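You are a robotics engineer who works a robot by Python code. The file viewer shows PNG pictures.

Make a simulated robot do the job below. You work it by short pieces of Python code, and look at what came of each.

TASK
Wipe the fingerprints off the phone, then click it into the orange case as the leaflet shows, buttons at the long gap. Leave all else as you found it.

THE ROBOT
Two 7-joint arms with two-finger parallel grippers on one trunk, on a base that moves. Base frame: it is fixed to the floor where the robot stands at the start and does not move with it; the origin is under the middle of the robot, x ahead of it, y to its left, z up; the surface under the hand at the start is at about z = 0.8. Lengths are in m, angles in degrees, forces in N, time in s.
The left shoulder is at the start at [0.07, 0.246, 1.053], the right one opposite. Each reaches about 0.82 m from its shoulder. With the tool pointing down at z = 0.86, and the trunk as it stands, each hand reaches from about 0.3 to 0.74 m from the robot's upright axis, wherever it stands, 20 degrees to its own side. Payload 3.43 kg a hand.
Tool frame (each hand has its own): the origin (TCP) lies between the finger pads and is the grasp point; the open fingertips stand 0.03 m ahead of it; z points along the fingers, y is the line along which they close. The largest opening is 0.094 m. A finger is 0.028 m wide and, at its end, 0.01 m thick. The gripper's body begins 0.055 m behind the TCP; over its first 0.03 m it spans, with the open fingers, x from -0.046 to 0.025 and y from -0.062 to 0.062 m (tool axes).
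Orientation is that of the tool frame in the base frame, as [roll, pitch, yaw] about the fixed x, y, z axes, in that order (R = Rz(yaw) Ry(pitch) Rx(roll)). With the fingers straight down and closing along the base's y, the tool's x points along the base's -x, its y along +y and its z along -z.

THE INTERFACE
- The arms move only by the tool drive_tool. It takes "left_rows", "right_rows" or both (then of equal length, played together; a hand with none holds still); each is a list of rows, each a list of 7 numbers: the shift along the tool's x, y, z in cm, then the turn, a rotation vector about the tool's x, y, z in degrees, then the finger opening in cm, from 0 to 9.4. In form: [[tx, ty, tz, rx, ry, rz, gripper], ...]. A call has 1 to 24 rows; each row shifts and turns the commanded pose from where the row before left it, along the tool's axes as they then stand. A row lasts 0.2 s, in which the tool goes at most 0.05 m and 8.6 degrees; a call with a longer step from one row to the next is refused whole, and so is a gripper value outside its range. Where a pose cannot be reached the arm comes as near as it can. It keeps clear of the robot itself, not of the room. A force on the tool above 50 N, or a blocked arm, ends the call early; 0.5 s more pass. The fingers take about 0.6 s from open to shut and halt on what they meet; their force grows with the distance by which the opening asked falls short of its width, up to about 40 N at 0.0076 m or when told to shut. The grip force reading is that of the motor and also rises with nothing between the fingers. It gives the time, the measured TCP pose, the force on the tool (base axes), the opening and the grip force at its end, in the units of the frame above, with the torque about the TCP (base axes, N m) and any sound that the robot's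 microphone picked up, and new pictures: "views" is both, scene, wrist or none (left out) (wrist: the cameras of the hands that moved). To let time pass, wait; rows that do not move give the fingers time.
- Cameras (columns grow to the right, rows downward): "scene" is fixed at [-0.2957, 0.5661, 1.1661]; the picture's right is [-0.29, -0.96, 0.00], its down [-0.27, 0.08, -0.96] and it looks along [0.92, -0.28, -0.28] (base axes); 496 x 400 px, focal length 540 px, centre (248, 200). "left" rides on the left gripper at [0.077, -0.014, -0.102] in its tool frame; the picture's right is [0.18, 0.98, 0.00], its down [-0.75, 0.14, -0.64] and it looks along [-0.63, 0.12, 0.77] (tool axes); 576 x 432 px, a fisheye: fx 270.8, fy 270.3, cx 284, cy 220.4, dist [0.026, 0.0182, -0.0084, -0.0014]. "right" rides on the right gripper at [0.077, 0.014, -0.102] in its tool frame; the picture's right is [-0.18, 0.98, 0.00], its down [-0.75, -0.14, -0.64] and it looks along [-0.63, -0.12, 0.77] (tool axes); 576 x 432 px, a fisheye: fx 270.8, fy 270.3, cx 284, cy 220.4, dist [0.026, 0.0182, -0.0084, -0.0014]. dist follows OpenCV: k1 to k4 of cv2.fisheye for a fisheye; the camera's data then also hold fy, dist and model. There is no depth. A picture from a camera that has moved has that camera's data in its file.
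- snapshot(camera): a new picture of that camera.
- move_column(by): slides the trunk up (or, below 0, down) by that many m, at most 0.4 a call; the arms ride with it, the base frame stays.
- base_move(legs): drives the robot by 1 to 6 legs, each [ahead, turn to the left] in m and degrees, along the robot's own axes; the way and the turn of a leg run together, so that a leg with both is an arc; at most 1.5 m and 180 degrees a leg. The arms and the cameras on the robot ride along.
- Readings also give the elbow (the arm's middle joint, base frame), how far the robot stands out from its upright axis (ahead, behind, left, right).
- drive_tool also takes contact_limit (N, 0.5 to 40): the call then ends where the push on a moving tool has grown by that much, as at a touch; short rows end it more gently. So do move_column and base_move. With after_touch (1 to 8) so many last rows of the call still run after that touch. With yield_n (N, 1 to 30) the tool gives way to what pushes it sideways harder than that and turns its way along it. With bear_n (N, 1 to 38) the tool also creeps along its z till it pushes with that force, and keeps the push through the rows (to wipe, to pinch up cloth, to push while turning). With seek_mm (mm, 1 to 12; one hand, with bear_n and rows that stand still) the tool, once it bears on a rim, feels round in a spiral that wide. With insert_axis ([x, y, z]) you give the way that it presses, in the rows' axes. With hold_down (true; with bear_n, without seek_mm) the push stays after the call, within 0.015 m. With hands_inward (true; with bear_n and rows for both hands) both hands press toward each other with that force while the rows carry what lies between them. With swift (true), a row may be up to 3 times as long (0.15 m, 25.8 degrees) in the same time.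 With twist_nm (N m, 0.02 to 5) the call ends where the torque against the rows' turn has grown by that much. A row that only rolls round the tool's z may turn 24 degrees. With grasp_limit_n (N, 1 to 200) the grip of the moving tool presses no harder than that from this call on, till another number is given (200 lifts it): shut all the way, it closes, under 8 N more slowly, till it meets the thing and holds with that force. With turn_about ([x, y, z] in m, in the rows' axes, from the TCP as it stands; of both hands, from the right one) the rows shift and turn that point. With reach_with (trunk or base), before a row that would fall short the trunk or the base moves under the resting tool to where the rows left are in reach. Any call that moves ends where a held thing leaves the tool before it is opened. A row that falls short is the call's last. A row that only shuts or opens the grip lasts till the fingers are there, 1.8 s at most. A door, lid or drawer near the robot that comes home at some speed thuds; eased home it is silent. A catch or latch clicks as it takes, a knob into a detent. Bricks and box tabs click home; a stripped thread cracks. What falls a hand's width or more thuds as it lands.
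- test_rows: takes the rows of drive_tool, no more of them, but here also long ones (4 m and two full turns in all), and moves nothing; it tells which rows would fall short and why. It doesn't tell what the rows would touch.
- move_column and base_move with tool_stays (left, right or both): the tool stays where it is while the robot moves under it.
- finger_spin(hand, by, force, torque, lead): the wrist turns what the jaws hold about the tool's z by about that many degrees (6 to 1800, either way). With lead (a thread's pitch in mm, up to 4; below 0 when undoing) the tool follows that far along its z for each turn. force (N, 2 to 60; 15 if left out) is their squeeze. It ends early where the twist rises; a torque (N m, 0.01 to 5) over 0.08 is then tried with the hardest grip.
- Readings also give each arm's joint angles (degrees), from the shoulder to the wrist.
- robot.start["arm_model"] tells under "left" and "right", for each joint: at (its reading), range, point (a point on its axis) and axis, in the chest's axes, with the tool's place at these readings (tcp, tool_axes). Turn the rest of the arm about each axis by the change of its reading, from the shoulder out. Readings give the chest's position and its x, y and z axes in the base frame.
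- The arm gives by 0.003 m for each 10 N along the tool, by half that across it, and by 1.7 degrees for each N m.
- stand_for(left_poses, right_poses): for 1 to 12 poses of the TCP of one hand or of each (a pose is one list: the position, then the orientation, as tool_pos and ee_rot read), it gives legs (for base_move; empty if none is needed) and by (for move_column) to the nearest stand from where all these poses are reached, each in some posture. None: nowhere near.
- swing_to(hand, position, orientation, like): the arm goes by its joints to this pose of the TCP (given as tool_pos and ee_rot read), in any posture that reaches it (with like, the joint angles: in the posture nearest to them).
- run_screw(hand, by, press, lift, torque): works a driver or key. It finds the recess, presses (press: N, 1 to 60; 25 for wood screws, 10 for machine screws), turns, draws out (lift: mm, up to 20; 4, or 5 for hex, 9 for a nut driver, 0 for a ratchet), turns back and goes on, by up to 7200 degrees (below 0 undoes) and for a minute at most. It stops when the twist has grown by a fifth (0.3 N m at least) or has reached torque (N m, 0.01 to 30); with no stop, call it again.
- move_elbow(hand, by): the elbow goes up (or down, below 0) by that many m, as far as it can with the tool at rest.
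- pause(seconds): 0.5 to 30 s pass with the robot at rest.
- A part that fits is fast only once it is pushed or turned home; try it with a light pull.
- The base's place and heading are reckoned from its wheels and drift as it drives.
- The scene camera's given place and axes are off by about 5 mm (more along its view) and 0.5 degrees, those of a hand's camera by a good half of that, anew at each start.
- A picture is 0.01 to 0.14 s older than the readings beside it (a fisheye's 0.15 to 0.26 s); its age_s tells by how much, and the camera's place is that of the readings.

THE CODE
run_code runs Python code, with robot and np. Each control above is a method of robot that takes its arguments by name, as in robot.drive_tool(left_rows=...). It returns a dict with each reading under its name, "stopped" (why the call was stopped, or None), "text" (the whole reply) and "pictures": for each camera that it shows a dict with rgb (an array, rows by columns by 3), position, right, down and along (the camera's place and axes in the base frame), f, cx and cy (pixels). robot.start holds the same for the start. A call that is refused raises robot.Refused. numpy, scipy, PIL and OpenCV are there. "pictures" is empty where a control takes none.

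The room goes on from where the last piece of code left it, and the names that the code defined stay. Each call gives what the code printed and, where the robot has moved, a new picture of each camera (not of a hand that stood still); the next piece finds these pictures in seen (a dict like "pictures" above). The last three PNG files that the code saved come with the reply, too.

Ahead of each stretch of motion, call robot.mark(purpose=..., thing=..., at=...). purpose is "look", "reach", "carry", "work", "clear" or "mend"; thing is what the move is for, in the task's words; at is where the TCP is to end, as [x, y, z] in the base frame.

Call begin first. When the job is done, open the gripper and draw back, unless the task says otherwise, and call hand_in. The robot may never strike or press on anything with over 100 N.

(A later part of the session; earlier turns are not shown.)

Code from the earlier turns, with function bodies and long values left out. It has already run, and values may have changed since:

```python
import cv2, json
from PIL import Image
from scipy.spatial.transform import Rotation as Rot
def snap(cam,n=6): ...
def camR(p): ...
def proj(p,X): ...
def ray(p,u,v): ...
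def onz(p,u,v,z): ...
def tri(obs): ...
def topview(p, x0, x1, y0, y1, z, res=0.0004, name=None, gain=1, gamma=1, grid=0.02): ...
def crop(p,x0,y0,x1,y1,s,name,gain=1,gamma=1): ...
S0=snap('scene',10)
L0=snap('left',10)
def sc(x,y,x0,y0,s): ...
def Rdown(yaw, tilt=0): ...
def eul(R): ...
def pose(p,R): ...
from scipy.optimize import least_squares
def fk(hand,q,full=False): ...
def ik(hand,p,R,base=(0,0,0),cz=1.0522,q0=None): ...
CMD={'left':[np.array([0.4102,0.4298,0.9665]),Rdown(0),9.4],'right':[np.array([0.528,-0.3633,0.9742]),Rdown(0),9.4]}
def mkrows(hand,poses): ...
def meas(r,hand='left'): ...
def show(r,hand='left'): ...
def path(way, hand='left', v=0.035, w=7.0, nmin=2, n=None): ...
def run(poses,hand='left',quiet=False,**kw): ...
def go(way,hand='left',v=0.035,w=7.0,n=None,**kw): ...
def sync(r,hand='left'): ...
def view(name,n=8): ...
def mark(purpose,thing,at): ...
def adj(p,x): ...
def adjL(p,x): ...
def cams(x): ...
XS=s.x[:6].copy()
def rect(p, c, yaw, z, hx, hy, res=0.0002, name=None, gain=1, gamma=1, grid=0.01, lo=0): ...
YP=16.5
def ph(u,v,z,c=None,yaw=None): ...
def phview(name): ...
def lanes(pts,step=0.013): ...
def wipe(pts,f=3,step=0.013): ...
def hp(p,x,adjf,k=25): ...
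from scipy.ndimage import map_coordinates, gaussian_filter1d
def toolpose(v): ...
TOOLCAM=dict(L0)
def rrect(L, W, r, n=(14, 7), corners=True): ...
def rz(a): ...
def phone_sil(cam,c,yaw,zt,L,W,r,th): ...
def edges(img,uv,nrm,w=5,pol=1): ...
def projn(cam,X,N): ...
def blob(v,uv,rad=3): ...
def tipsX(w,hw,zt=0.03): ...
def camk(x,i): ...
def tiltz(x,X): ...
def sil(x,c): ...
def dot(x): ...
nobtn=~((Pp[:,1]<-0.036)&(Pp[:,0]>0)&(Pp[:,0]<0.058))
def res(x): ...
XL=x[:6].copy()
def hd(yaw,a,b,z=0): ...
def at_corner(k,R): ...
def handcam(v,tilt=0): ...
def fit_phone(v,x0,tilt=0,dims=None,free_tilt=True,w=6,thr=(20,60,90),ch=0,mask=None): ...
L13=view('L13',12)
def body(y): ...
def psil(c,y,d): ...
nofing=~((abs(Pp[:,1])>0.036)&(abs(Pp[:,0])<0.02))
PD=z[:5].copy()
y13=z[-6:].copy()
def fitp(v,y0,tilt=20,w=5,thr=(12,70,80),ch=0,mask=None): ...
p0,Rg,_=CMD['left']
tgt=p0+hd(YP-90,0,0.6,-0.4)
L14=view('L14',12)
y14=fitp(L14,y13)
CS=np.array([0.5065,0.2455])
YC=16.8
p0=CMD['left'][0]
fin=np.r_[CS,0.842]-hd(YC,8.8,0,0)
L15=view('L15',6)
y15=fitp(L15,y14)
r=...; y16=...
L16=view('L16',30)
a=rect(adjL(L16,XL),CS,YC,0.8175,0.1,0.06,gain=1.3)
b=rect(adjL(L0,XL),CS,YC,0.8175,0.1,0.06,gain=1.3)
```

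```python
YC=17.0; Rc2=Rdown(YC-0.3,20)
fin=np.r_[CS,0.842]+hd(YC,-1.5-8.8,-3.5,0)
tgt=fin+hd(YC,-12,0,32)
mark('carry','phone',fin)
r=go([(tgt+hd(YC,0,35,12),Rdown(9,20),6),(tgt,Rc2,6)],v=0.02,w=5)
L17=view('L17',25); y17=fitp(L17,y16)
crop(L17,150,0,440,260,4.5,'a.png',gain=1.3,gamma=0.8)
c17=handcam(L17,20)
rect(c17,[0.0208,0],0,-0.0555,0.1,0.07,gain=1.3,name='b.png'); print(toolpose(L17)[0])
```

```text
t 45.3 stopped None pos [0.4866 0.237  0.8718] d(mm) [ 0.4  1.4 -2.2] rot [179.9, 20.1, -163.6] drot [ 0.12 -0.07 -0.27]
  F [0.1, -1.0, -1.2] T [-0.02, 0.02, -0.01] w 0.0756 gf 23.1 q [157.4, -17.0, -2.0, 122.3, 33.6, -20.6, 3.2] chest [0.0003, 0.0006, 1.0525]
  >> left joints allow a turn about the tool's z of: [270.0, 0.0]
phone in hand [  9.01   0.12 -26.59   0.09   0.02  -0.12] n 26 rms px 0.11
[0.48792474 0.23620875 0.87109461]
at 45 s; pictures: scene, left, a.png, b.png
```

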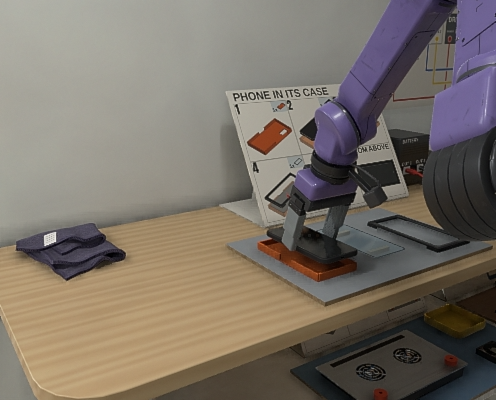

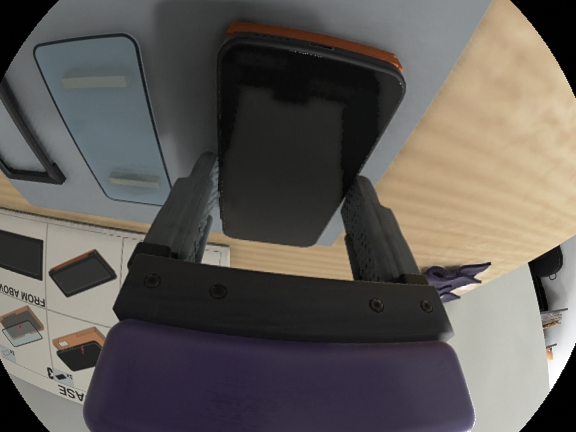

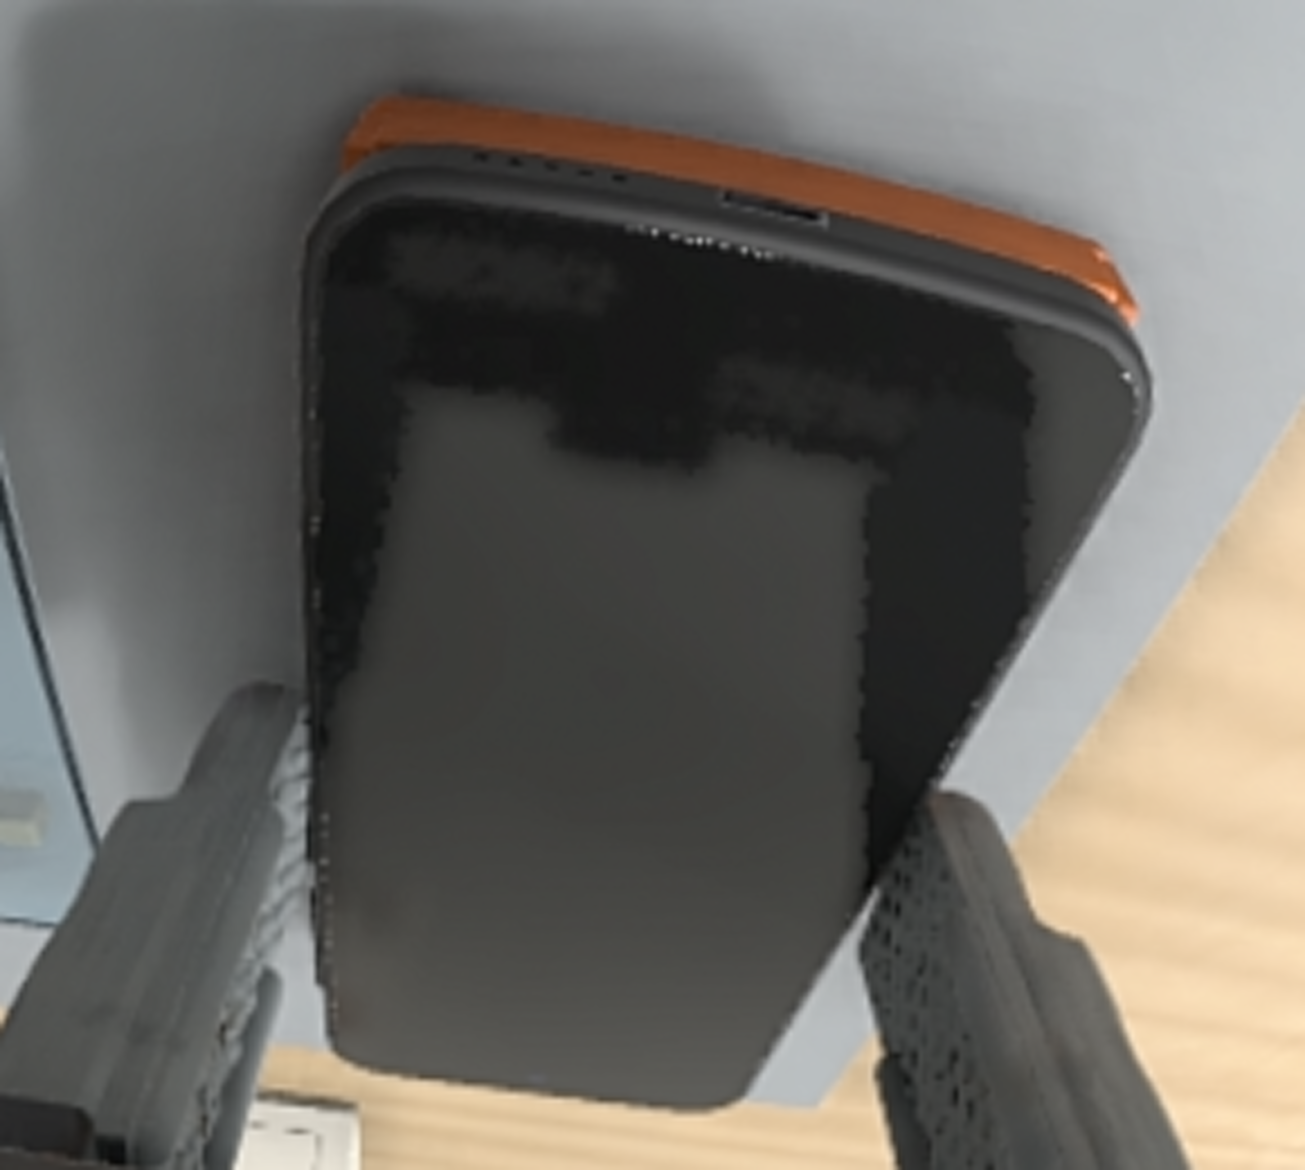

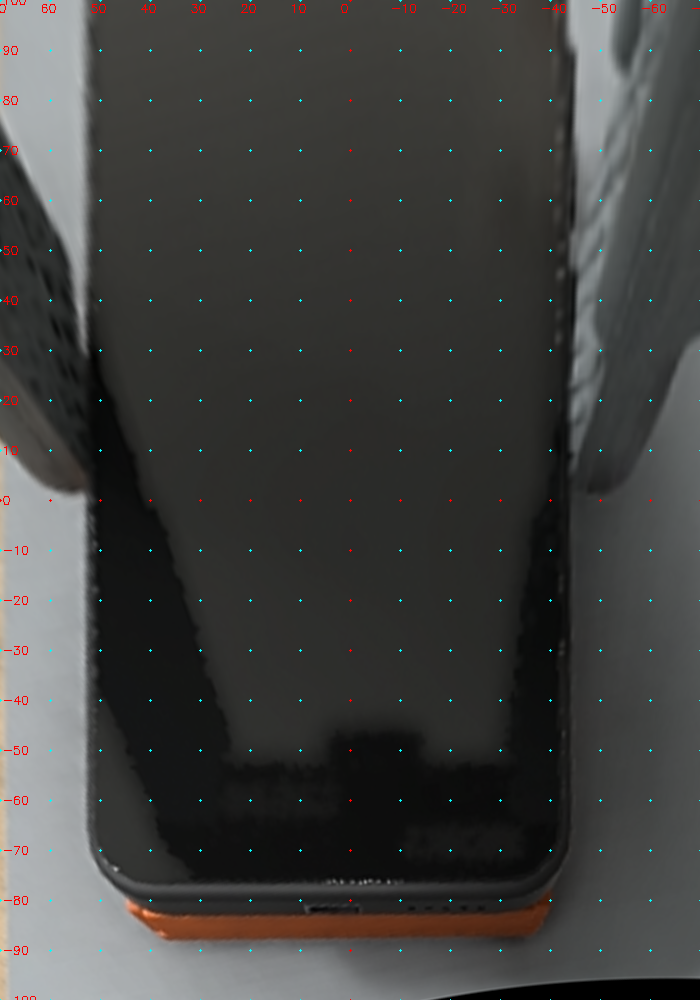

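```python
M=dict(Lo=168,Wo=82.5,t=2.3,H=13,Lb=166,Wb=80.5,hf=2,g0=-17,g1=16,g2=61,gx=0,gy=-125,gyaw=0,Lg=156,Wg=71,rg=9,zg=6,mx0=-142,mx1=142,my0=78,my1=-320,myaw=0)
def seg(a,b,N,n=8):
    t=np.linspace(0,1,n)[:,None]; return np.array(a,float)*(1-t)+np.array(b,float)*t,np.tile(np.array(N,float),(n,1))
def feats(m):
    F={}; L,W,t,H,Lb,Wb,hf=m['Lo']/2,m['Wo']/2,m['t'],m['H'],m['Lb']/2,m['Wb']/2,m['hf']
    F['nearBot']=(*seg([-Lb,-34,0],[-Lb,34,0],[-1,0,0]),'B',1)
    F['nearTopO']=(*seg([-L,-34,H],[-L,34,H],[-1,0,0]),'R',-1)
    F['nearTopI']=(*seg([-L+t,-34,H],[-L+t,34,H],[1,0,0]),'Y',-1)
    F['rightTopO']=(*seg([-78,-W,H],[-22,-W,H],[0,-1,0]),'B',1)
    F['rightTopI']=(*seg([-76,-W+t,H],[-22,-W+t,H],[0,1,0]),'Y',-1)
    F['rightTopO2']=(*seg([65,-W,H],[80,-W,H],[0,-1,0],4),'B',1)
    F['rightFloorI']=(*seg([-60,-Wb+t,hf],[-22,-Wb+t,hf],[0,1,0]),'Y',1)
    F['rightFloorO']=(*seg([15,-Wb,hf],[52,-Wb,hf],[0,-1,0]),'B',1)
    F['leftBot']=(*seg([-76,Wb,0],[76,Wb,0],[0,1,0],14),'B',1)
    F['leftTopO']=(*seg([-76,W,H],[-24,W,H],[0,1,0]),'Y',-1)
    F['leftTopI']=(*seg([-76,W-t,H],[-34,W-t,H],[0,-1,0]),'Y',-1)
    F['farTopO']=(*seg([L,-34,H],[L,34,H],[1,0,0],12),'B',1)
    P,N=rrect(m['Lg'],m['Wg'],m['rg']); R=rz(m['gyaw'])
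    F['glass']=(np.c_[P,np.full(len(P),m['zg'])]@R.T+[m['gx'],m['gy'],0],np.c_[N,np.zeros(len(N))]@R.T,'line',0)
    R=rz(m['myaw'])
    for k,a,b,N in(('matL',[-130,m['my0'],0],[130,m['my0'],0],[0,1,0]),('matF',[m['mx1'],70,0],[m['mx1'],-310,0],[1,0,0]),('matN',[m['mx0'],70,0],[m['mx0'],-310,0],[-1,0,0]),('matR',[-130,m['my1'],0],[130,m['my1'],0],[0,-1,0])):
        X,N=seg(a,b,N,20); F[k]=(X@R.T,N@R.T,'C',1)
    return F
def chan(v,ch):
    a=v['avg']
    return {'B':a[...,2],'R':a[...,0],'C':a[...,0]-a[...,2]}[ch] if ch in 'BRC' else a@np.array([.299,.587,.114],np.float32)
def lines(img,uv,nrm,w=5):
    t=np.arange(-w-2,w+2.01,0.1); out=[]
    for p,n in zip(uv,nrm):
        q=p+t[:,None]*n; tn=np.array([-n[1],n[0]])
        if q.min()<2 or q[:,0].max()>img.shape[1]-3 or q[:,1].max()>img.shape[0]-3: out.append((0,0,0,0)); continue
        pr=np.mean([map_coordinates(img,(q+k*tn)[:,::-1].T,order=1) for k in(-1.5,-0.75,0,0.75,1.5)],0)
        d=np.gradient(gaussian_filter1d(pr,10,order=1))*100; i=np.argmax(d[20:-20])+20
        out.append((t[i],d[i],pr[i],0))
    return np.array(out)
def handmask(width,extra=None,grow=4):
    m=np.zeros((432,576),np.uint8); c=adjL(TOOLCAM,XL)
    def box(x,y,z):
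        g=np.array([[a,b,d] for a in np.linspace(*x,4) for b in np.linspace(*y,4) for d in np.linspace(*z,4)]); cv2.fillConvexPoly(m,cv2.convexHull(np.round(proj(c,g)).astype(np.int32)),1)
    for s in(1,-1):
        box((-.0135,.0135),(s*width/2,s*(width/2+.01)),(0.003,.03)); box((-.0145,.0145),(s*width/2,s*(width/2+.016)),(-.05,0.006)); box((-.018,.02),(s*width/2,s*(width/2+.02)),(-.06,-0.035))
    cv2.fillPoly(m,[np.array([[135,252],[280,272],[436,284],[480,431],[80,431]])],1)
    if extra is not None: cv2.fillConvexPoly(m,cv2.convexHull(np.round(extra).astype(np.int32)),1)
    m|=(cv2.blur(L0['avg'].max(2),(5,5))<5).astype(np.uint8)
    return cv2.dilate(m,np.ones((2*grow+1,2*grow+1),np.uint8))
def camW(c,y):
    o,R=body(y); q=dict(c); q['position']=R.T@(c['position']-o)
    for k in('right','down','along'): q[k]=R.T@c[k]
    return q
def measure(c,mask,F,use,w,mins=3):
    out={}
    for k in use:
        X,N,ch,pol=F[k]; uv,n=projn(c,X/1000,N)
        e=lines(chan(c,'Y'),uv,n,w) if ch=='line' else edges(chan(c,ch),uv,n,w,pol)
        ok=e[:,1]>mins; q=uv+e[:,:1]*n
        if mask is not None:
            i=np.clip(np.round(uv).astype(int),0,[575,431]); ok&=mask[i[:,1],i[:,0]]==0
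        out[k]=(ok,q,n)
    return out
def overlay(c,F,obs_,box,s,name,gain=1.3):
    im=np.ascontiguousarray(crop(c,*box,s,None,gain=gain,gamma=0.8))
    for k,(ok,q,n) in obs_.items():
        uv=proj(c,F[k][0]/1000)
        for a,b,o in zip(uv,q,ok):
            cv2.circle(im,tuple(int(t) for t in np.round((a-box[:2]+0.5)*s)),2,(0,255,0) if o else (255,0,255),-1)
            if o: cv2.circle(im,tuple(int(t) for t in np.round((b-box[:2]+0.5)*s)),4,(0,0,255),1)
    Image.fromarray(im).save(name)
def w_in_hand(v,tilt,Wp):
    p,R=toolpose(v); Rh=R@Rdown(0,tilt).T; o,Rw_=body(Wp); e=Rot.from_matrix(Rh.T@Rw_).as_euler('ZYX',degrees=True)
    return np.r_[Rh.T@(o-p)*1000,e[0],-e[1],e[2]]
WP=np.r_[(np.r_[CS,0.8045]+hd(YC,-1.5,-2.5))*1000,YC,0,0]
c=handcam(L16,20); PM=handmask(0.0756,proj(c,psil(c,y16,PD)[0]))
for nm,v,t in(('a.png',L16,20),('b.png',L17,20)):
    rect(camW(handcam(v,t),w_in_hand(v,t,WP)),[0,-0.12],0,0.003,0.16,0.22,res=0.0004,grid=0.02,gain=1.3,name=nm)
```

```text
at 45 s; pictures: a.png, b.png
```

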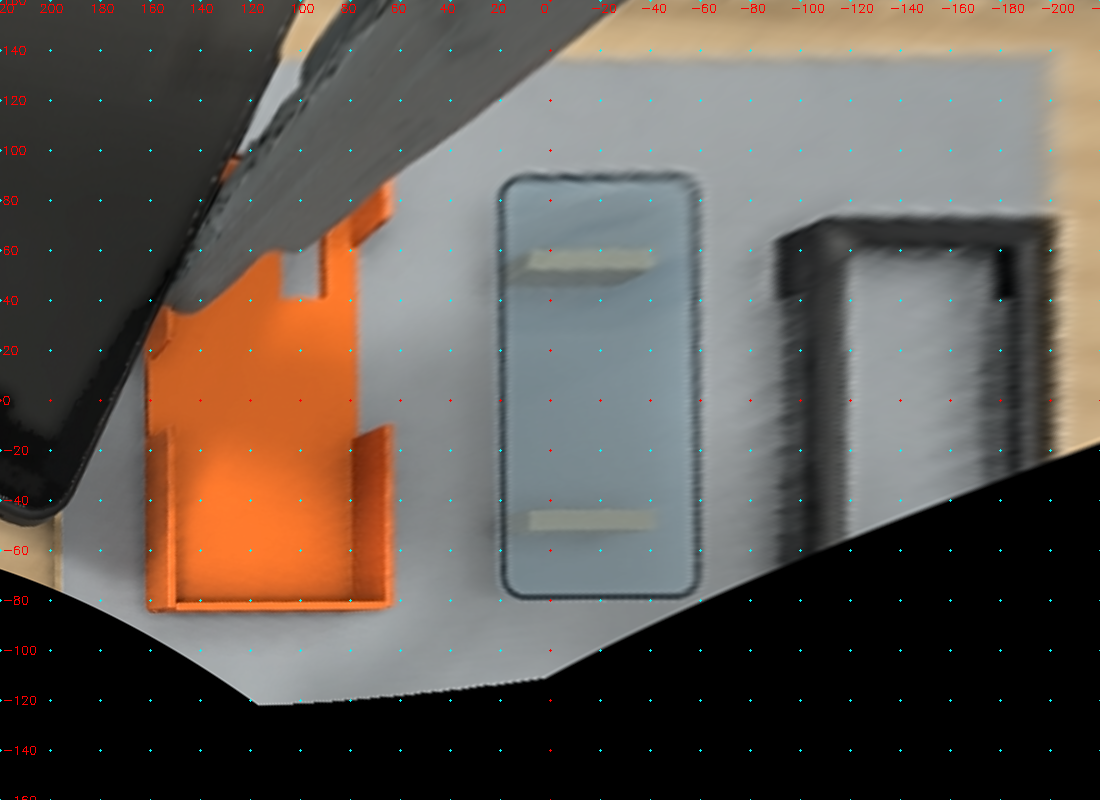

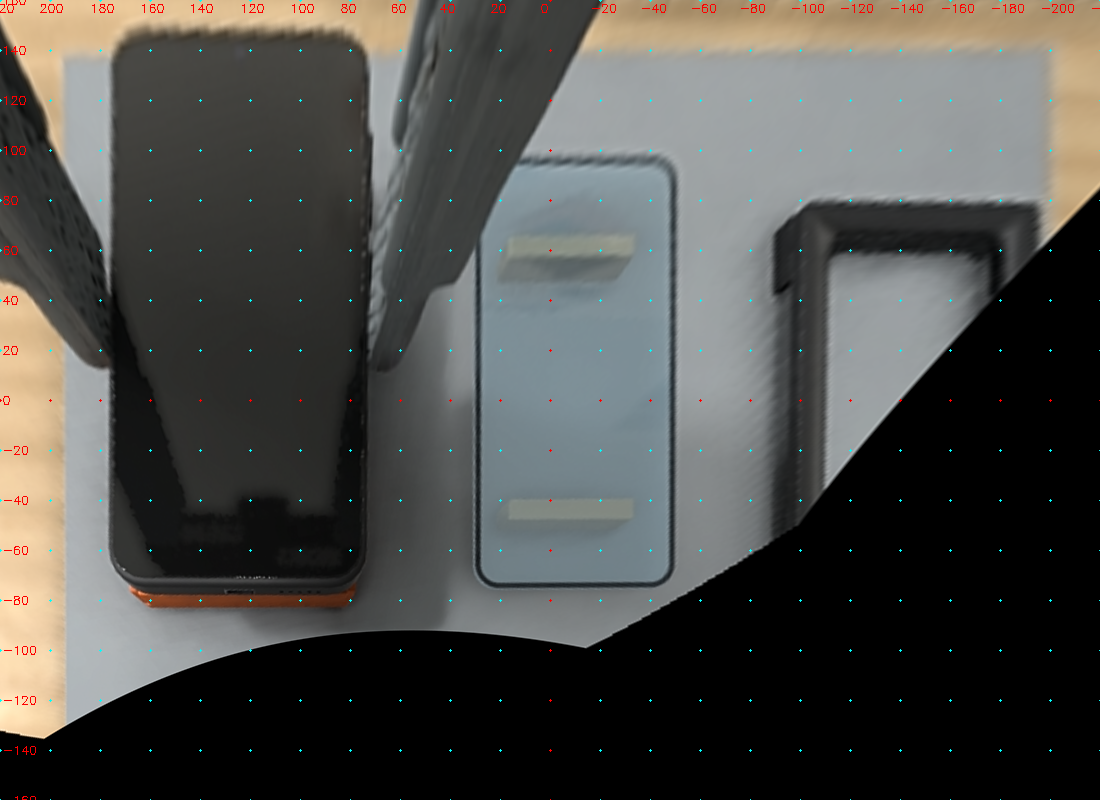

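```python
M.update(gx=0,gy=-121.5,Lg=155.5,Wg=72.5,zg=13.3,rg=9,mx0=-142,mx1=141,my0=76,my1=-325)
BV={}
def addview(k,v,t,mask,use,y=None):
    y0=w_in_hand(v,t,WP); BV[k]=dict(c=handcam(v,t),y=y0.copy() if y is None else np.array(y,float),y0=y0,mask=mask,use=use,sig=0.25,ps=np.array([2.5,2.5,2,.6,.6,.6]))
side=['rightTopO','rightTopI','rightTopO2','rightFloorI','rightFloorO','leftBot','leftTopO','leftTopI','nearTopI','nearTopO','nearBot']
addview('L0',L0,0,handmask(0.094),side+['glass','matF','matN','matR'])
addview('L16',L16,20,PM,side+['glass','matF','matR'])
addview('L17',L17,20,PM,['nearBot','glass','matF','matL','matR'])
BV['S']=dict(c=adj(S0,XS),y=WP.copy(),y0=WP.copy(),mask=None,use=['nearBot','leftBot','farTopO','rightTopO','rightFloorO','glass','matF'],sig=0.35,ps=np.array([6,6,6,.7,.7,.7]))
MP=dict(M); MS={k:5 for k in M}; MS.update(t=0.5,hf=0.7,gyaw=1,myaw=1,rg=2)
def bundle(keys,free=True,ws=(6,3,2)):
    mk=list(M) if free else []
    for w in ws:
        F=feats(M)
        for k in keys:
            b=BV[k]; use=[u for u in b['use'] if w<=3 or F[u][2] in('B','C','line')]
            b['obs']=measure(camW(b['c'],b['y']),b['mask'],F,use,w)
        def f(z):
            m=dict(M); m.update(zip(mk,z)); F=feats(m); o=[[(m[k]-MP[k])/MS[k] for k in mk]]
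            if free: o.append([((m['Lo']-m['Lb'])-(m['Wo']-m['Wb']))/0.3,((m['Lo']-PD[0])-(m['Wo']-PD[1]))/1.0])
            for i,k in enumerate(keys):
                b=BV[k]; y=z[len(mk)+6*i:len(mk)+6*i+6]; c=camW(b['c'],y); o.append((y-b['y0'])/b['ps']); b['res']={}
                for u,(ok,q,n) in b['obs'].items():
                    e=((proj(c,F[u][0]/1000)-q)*n).sum(1)[ok]; o.append(e/b['sig']/(2 if F[u][2]=='C' else 1)); b['res'][u]=e
            return np.concatenate(o)
        z=np.r_[[M[k] for k in mk],np.concatenate([BV[k]['y'] for k in keys])]
        s=least_squares(f,z,loss='soft_l1',x_scale='jac',max_nfev=40); z=s.x; f(z); M.update(zip(mk,z))
        for i,k in enumerate(keys): BV[k]['y']=z[len(mk)+6*i:len(mk)+6*i+6].copy()
    if free: print({k:round(float(v),2) for k,v in M.items()})
    for k in keys:
        b=BV[k]; print(k,b['y'].round(2),'dev',(b['y']-b['y0']).round(2),{u:(len(e),round(float(np.median(e)),2),round(float(e.std()),2)) for u,e in b['res'].items() if len(e)})
bundle(['L0','L16','L17','S'])
def ov(k,box,s,name,gain=1.3): overlay(camW(BV[k]['c'],BV[k]['y']),feats(M),BV[k]['obs'],box,s,name,gain)
ov('L16',(0,0,250,250),4.5,'a.png'); ov('L17',(0,0,500,260),2.8,'b.png'); ov('S',(220,195,496,315),5,'c.png')
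```

```text
{'Lo': 159.11, 'Wo': 75.42, 't': 2.35, 'H': 15.01, 'Lb': 169.24, 'Wb': 84.72, 'hf': 0.79, 'g0': -17.0, 'g1': 16.0, 'g2': 61.0, 'gx': 0.21, 'gy': -124.94, 'gyaw': 0.0, 'Lg': 159.68, 'Wg': 73.49, 'rg': 8.25, 'zg': 8.83, 'mx0': -140.2, 'mx1': 139.66, 'my0': 75.11, 'my1': -324.23, 'myaw': 0.01}
L0 [  96.   -186.84 -162.63   16.97    0.03    0.01] dev [-0.66  1.25 -0.48 -0.02  0.06  0.01] {'rightTopO': (8, 0.58, 0.06), 'rightTopI': (8, 0.45, 0.07), 'rightFloorI': (8, -0.08, 0.09), 'rightFloorO': (7, 0.02, 0.07), 'leftBot': (7, 0.09, 0.13), 'nearTopO': (4, 0.53, 0.09), 'nearBot': (8, -0.1, 0.05), 'glass': (42, -0.0, 0.06), 'matF': (8, -0.07, 0.08), 'matN': (12, 0.03, 0.07), 'matR': (8, -0.03, 0.03)}
L16 [  35.56 -100.53  -86.84   25.37   -0.13    0.03] dev [ 0.25 -1.08  1.5   0.18 -0.11 -0.04] {'rightTopO': (8, -0.44, 0.54), 'rightTopI': (8, -0.14, 0.21), 'rightFloorI': (8, -0.05, 0.05), 'rightFloorO': (8, -0.09, 0.07), 'leftBot': (8, -0.02, 0.07), 'leftTopO': (5, -0.07, 0.31), 'nearTopO': (8, -0.03, 0.27), 'nearBot': (8, 0.02, 0.1), 'glass': (44, 0.01, 0.07), 'matF': (6, -0.02, 0.04), 'matR': (11, -0.02, 0.09)}
L17 [ 21.66   2.12 -65.79   0.6    0.2   -0.23] dev [ 2.76  1.12  0.83  0.12  0.26 -0.13] {'nearBot': (8, -0.01, 0.38), 'glass': (38, -0.0, 0.06), 'matF': (8, 0.12, 0.05), 'matL': (13, -0.0, 0.06), 'matR': (5, 0.1, 0.03)}
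S [511.86 242.88 803.96  16.54   0.34  -0.11] dev [ 6.06  0.21 -0.54 -0.46  0.34 -0.11] {'nearBot': (8, 0.07, 0.05), 'leftBot': (14, 0.02, 0.14), 'farTopO': (12, -0.0, 0.07), 'rightTopO': (8, 0.43, 0.08), 'rightFloorO': (8, -0.12, 0.06), 'glass': (46, -0.0, 0.14), 'matF': (20, -0.08, 0.09)}
at 45 s; pictures: a.png, b.png, c.png
```

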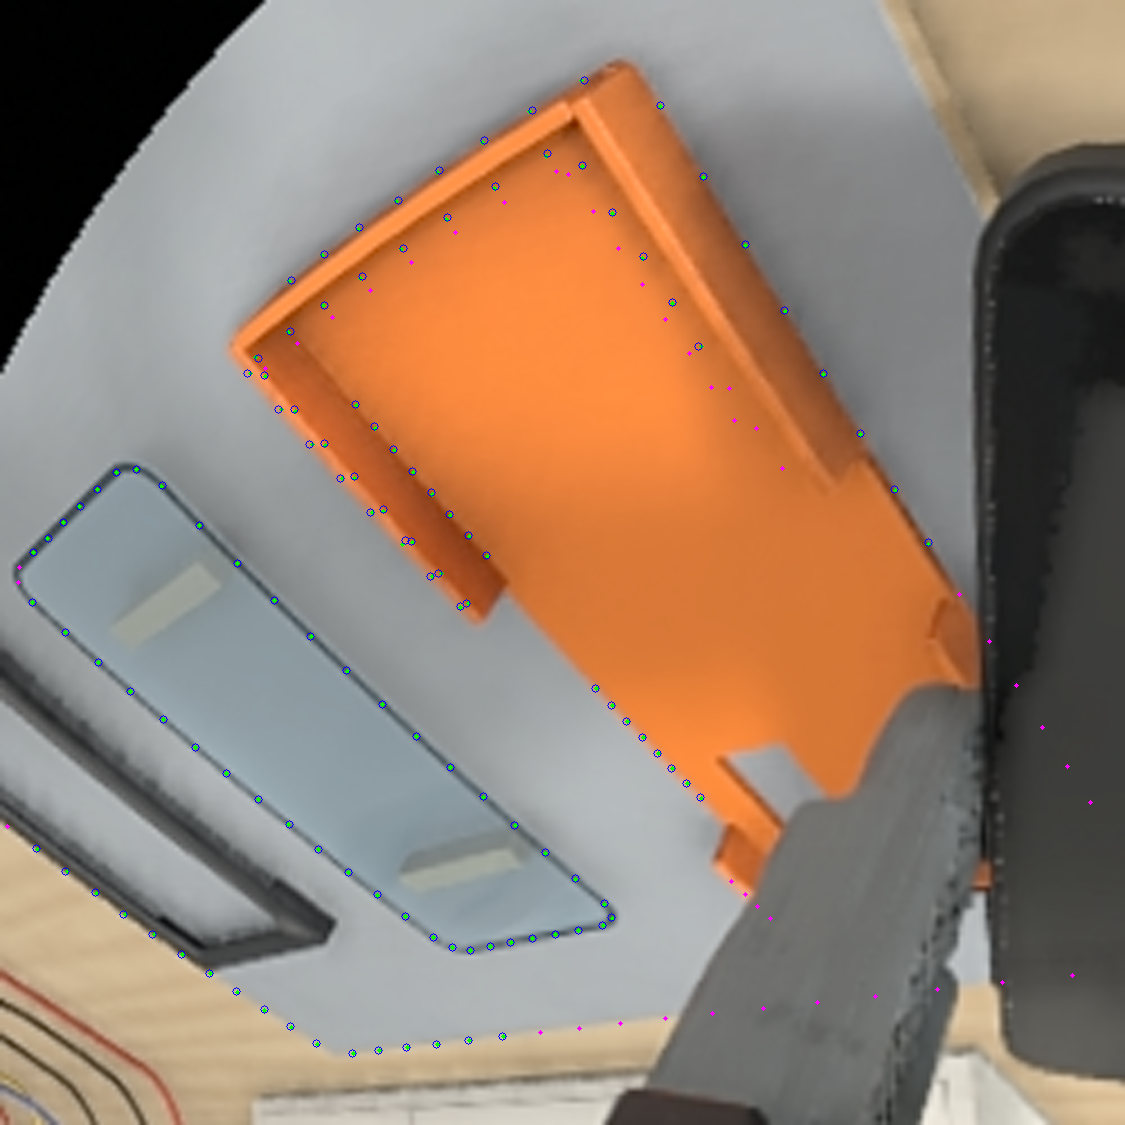

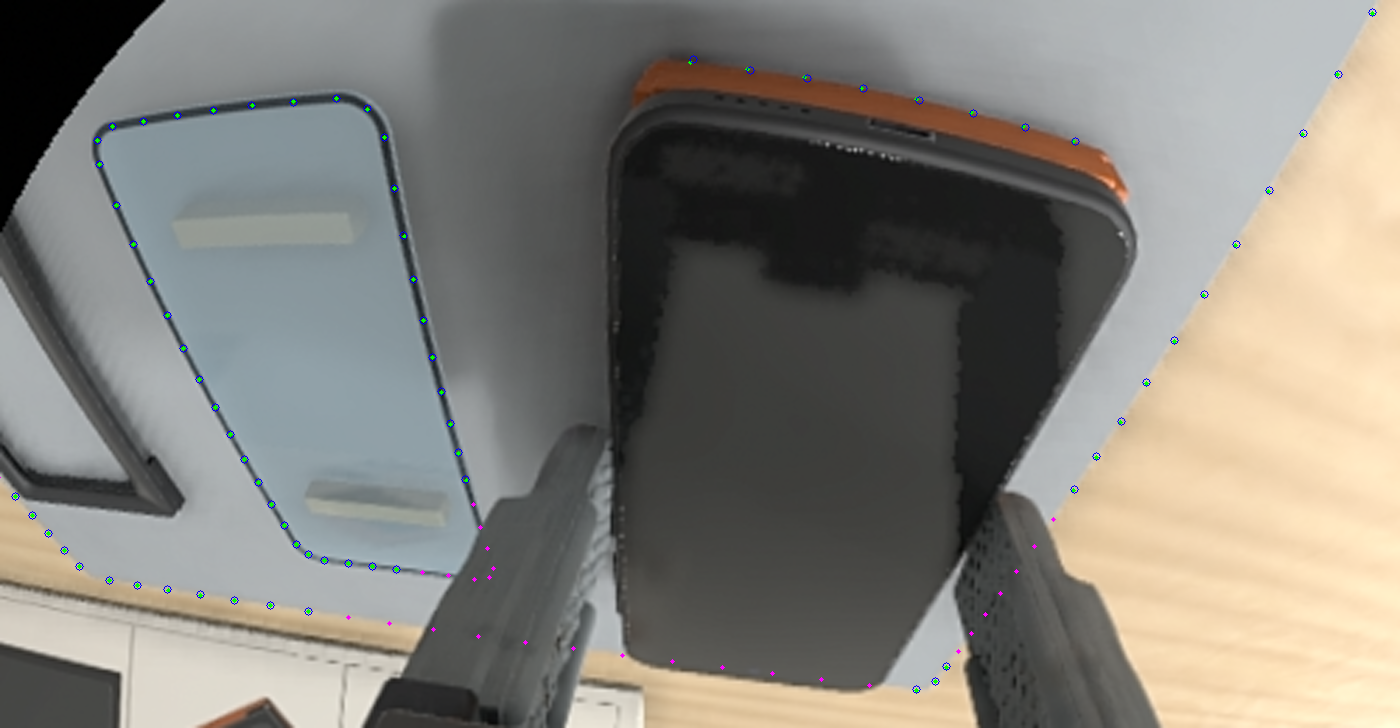

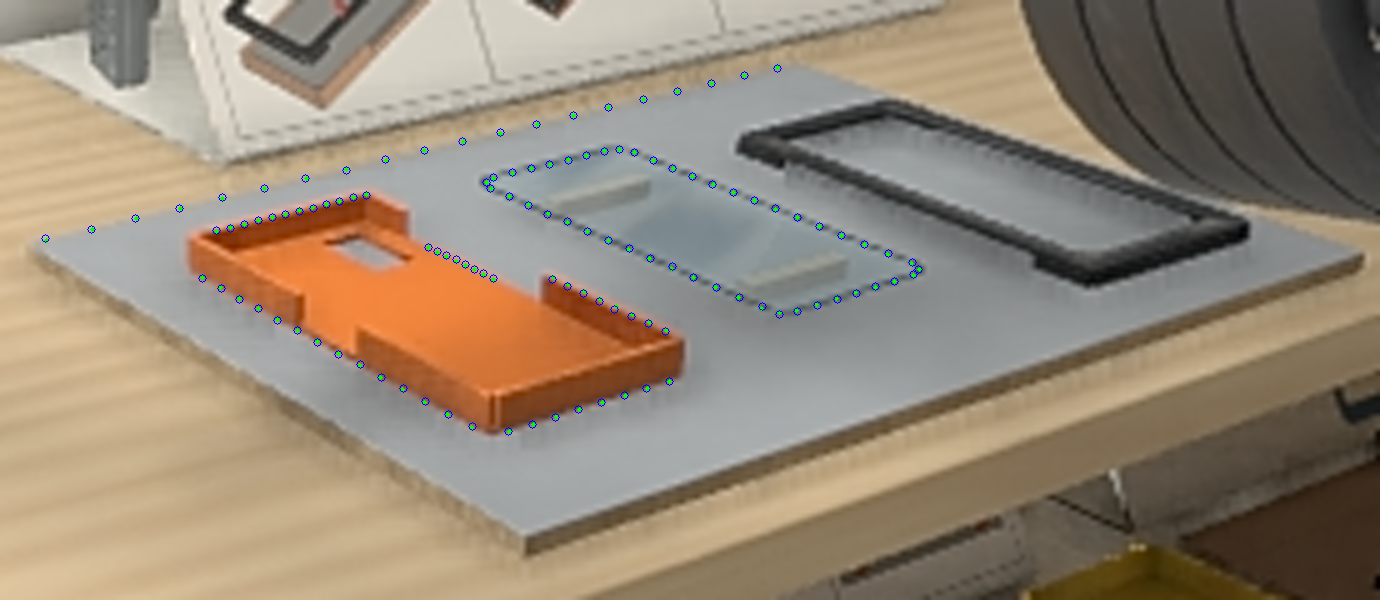

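```python
M.update(Lo=169.5,Wo=84,t=2.4,H=13.5,Lb=167,Wb=82,hf=2); MP.update({k:M[k] for k in('Lo','Wo','t','H','Lb','Wb','hf')})
def cW(k): return camW(BV[k]['c'],BV[k]['y'])
ims=[rect(cW(k),[0,0],0,0.0135,0.1,0.06,gain=1.3) for k in('L16','L0')]
Image.fromarray(np.hstack(ims)).save('a.png')
ims=[rect(cW(k),[0,0],0,0.0135,0.1,0.06,gain=1.3) for k in('L17','S')]
Image.fromarray(np.hstack(ims)).save('b.png')
ims=[rect(cW(k),[0,0],0,0.0,0.1,0.06,gain=1.3) for k in('L16','L17')]
Image.fromarray(np.hstack(ims)).save('c.png')
```

```text
at 45 s; pictures: a.png, b.png, c.png
```

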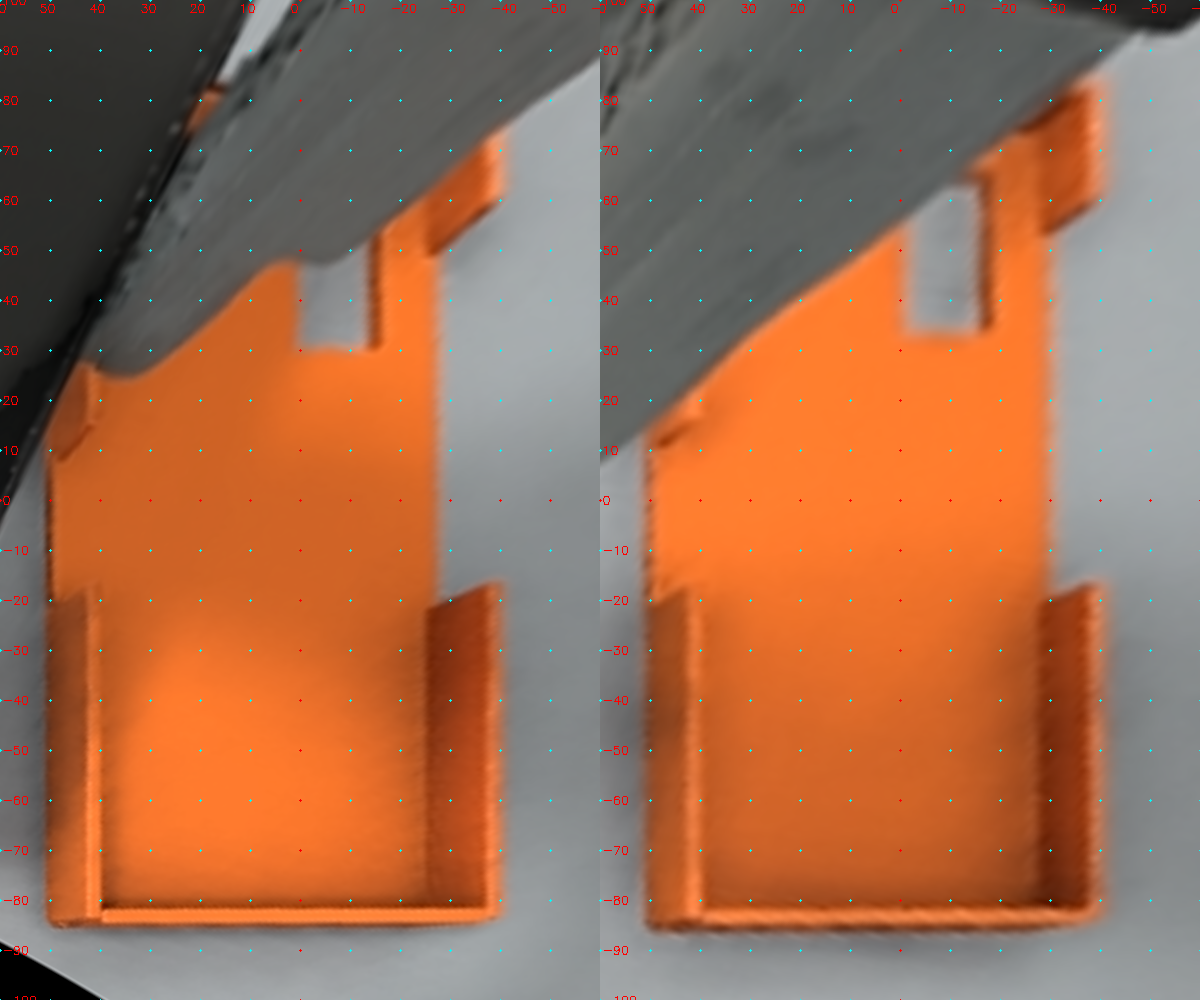

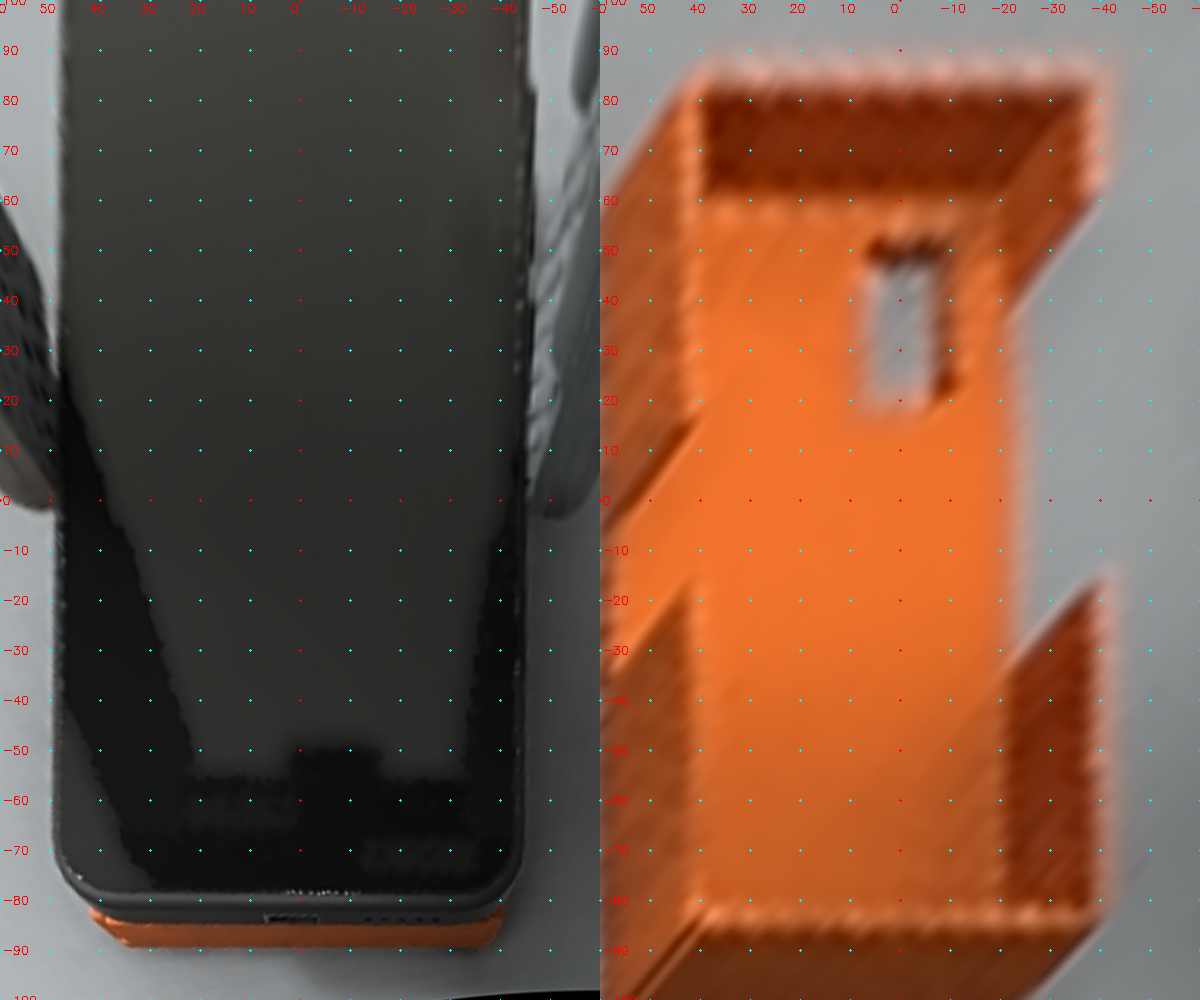

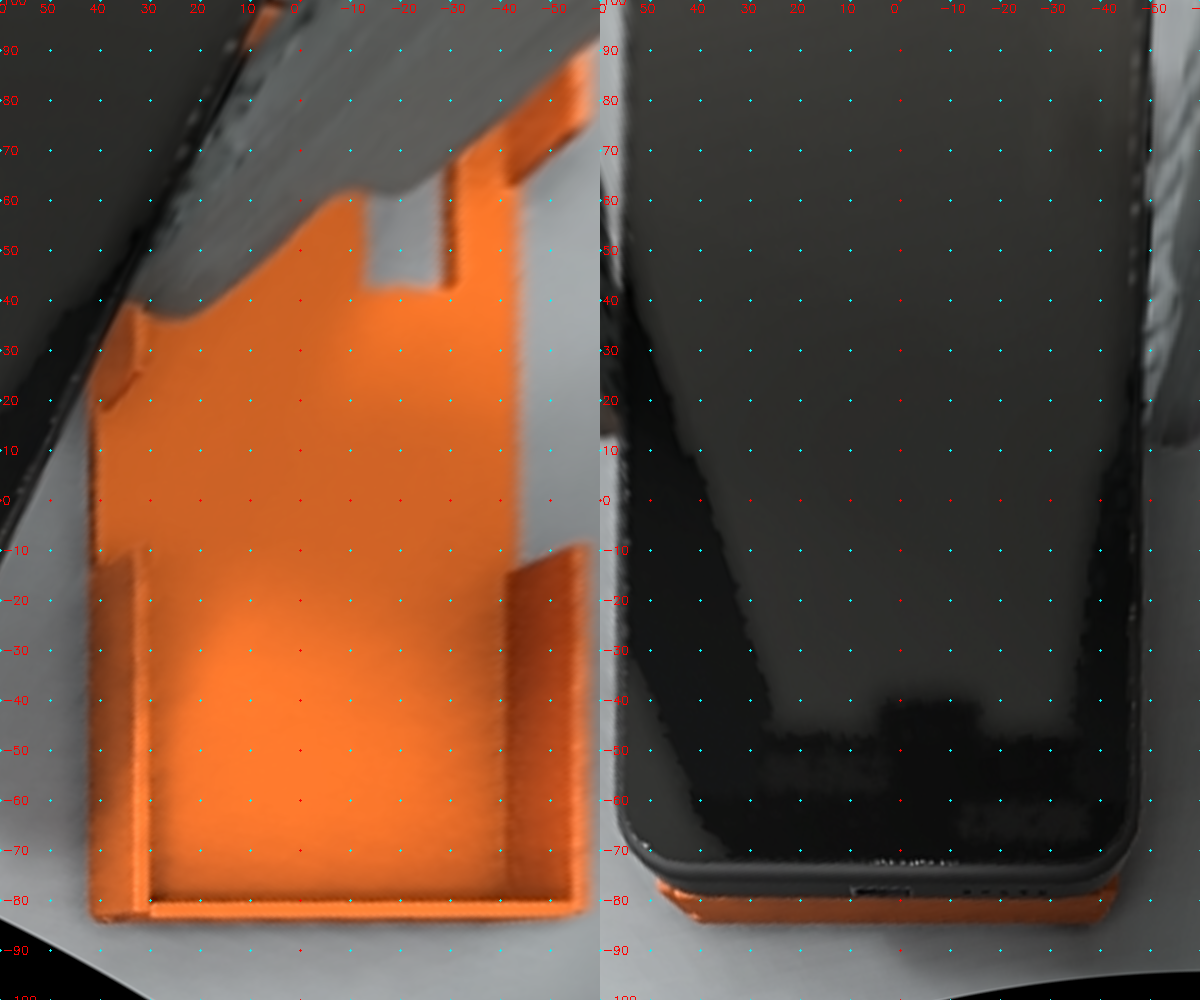

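```python
M.update(Lo=168.4,Wo=83,t=2.5,H=12.5,Lb=168,Wb=82.5,hf=2); MP.update({k:M[k] for k in('Lo','Wo','t','H','Lb','Wb','hf')})
_feats=feats
def feats(m):
    F=_feats(m)
    F['nearBot']=F['nearBot'][:2]+('B',1); F['nearTopO']=F['nearTopO'][:2]+('Y',-1); F['leftBot']=F['leftBot'][:2]+('Y',1)
    L,W,t,H=m['Lo']/2,m['Wo']/2,m['t'],m['H']
    F['farTopI']=(*seg([L-t,-30,H],[L-t,32,H],[-1,0,0],12),'Y',-1)
    F['rightTopI2']=(*seg([63,-W+t,H],[78,-W+t,H],[0,1,0],5),'Y',-1)
    return F
side=['rightTopI','rightTopI2','rightFloorI','leftBot','leftTopO','leftTopI','nearTopI','nearTopO']
BV['L0']['use']=side+['glass','matF','matN','matR']; BV['L16']['use']=side+['glass','matF','matR']
BV['L17']['use']=['glass','matF','matL','matR']; BV['S']['use']=['leftBot','farTopI','rightTopI','leftTopO','nearTopO','glass','matF']
bundle(['L0','L16','L17','S'],ws=(2,2))
ov('L16',(40,0,230,220),5,'a.png')
c=adjL(L17,XL); q=dict(c)
crop(L17['avg'][::-1,::-1],440,40,576,215,7,'b.png',gain=1.3)
```

```text
{'Lo': 169.19, 'Wo': 83.07, 't': 2.68, 'H': 13.15, 'Lb': 169.27, 'Wb': 83.15, 'hf': 2.62, 'g0': -17.0, 'g1': 16.0, 'g2': 61.0, 'gx': -0.53, 'gy': -125.2, 'gyaw': -0.01, 'Lg': 159.23, 'Wg': 73.23, 'rg': 8.28, 'zg': 9.27, 'mx0': -140.4, 'mx1': 139.05, 'my0': 74.72, 'my1': -324.49, 'myaw': -0.04}
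L0 [  95.86 -185.78 -162.48   17.08    0.12    0.  ] dev [-0.8   2.3  -0.33  0.09  0.14  0.  ] {'rightTopI': (8, 0.02, 0.05), 'rightFloorI': (8, -0.01, 0.06), 'leftBot': (7, 0.04, 0.26), 'leftTopO': (8, -0.12, 0.14), 'leftTopI': (7, -0.1, 0.09), 'nearTopI': (8, 0.03, 0.07), 'nearTopO': (8, 0.01, 0.07), 'glass': (42, 0.0, 0.06), 'matF': (7, 0.01, 0.07), 'matN': (12, 0.0, 0.03), 'matR': (8, -0.1, 0.05)}
L16 [ 35.64 -99.9  -87.39  25.48  -0.04  -0.08] dev [ 0.33 -0.45  0.95  0.28 -0.02 -0.15] {'rightTopI': (8, -0.14, 0.21), 'rightFloorI': (8, -0.0, 0.06), 'leftBot': (7, 0.03, 0.11), 'leftTopO': (8, 0.07, 0.17), 'leftTopI': (8, -0.04, 0.17), 'nearTopI': (8, -0.03, 0.06), 'nearTopO': (8, -0.0, 0.12), 'glass': (44, 0.01, 0.06), 'matF': (6, 0.09, 0.04), 'matR': (11, 0.0, 0.08)}
L17 [ 22.07   2.65 -66.     0.59   0.21  -0.27] dev [ 3.17  1.66  0.62  0.11  0.28 -0.17] {'glass': (38, -0.0, 0.05), 'matF': (8, 0.0, 0.03), 'matL': (13, 0.01, 0.03), 'matR': (5, 0.11, 0.04)}
S [505.77 246.09 806.61  16.99   0.37   0.17] dev [-0.03  3.42  2.11 -0.01  0.37  0.17] {'leftBot': (14, -0.05, 0.1), 'farTopI': (12, 0.01, 0.05), 'rightTopI': (8, 0.2, 0.09), 'leftTopO': (8, 0.03, 0.19), 'nearTopO': (8, -0.01, 0.06), 'glass': (46, -0.01, 0.14), 'matF': (20, -0.06, 0.08)}
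at 45 s; pictures: a.png, b.png
```

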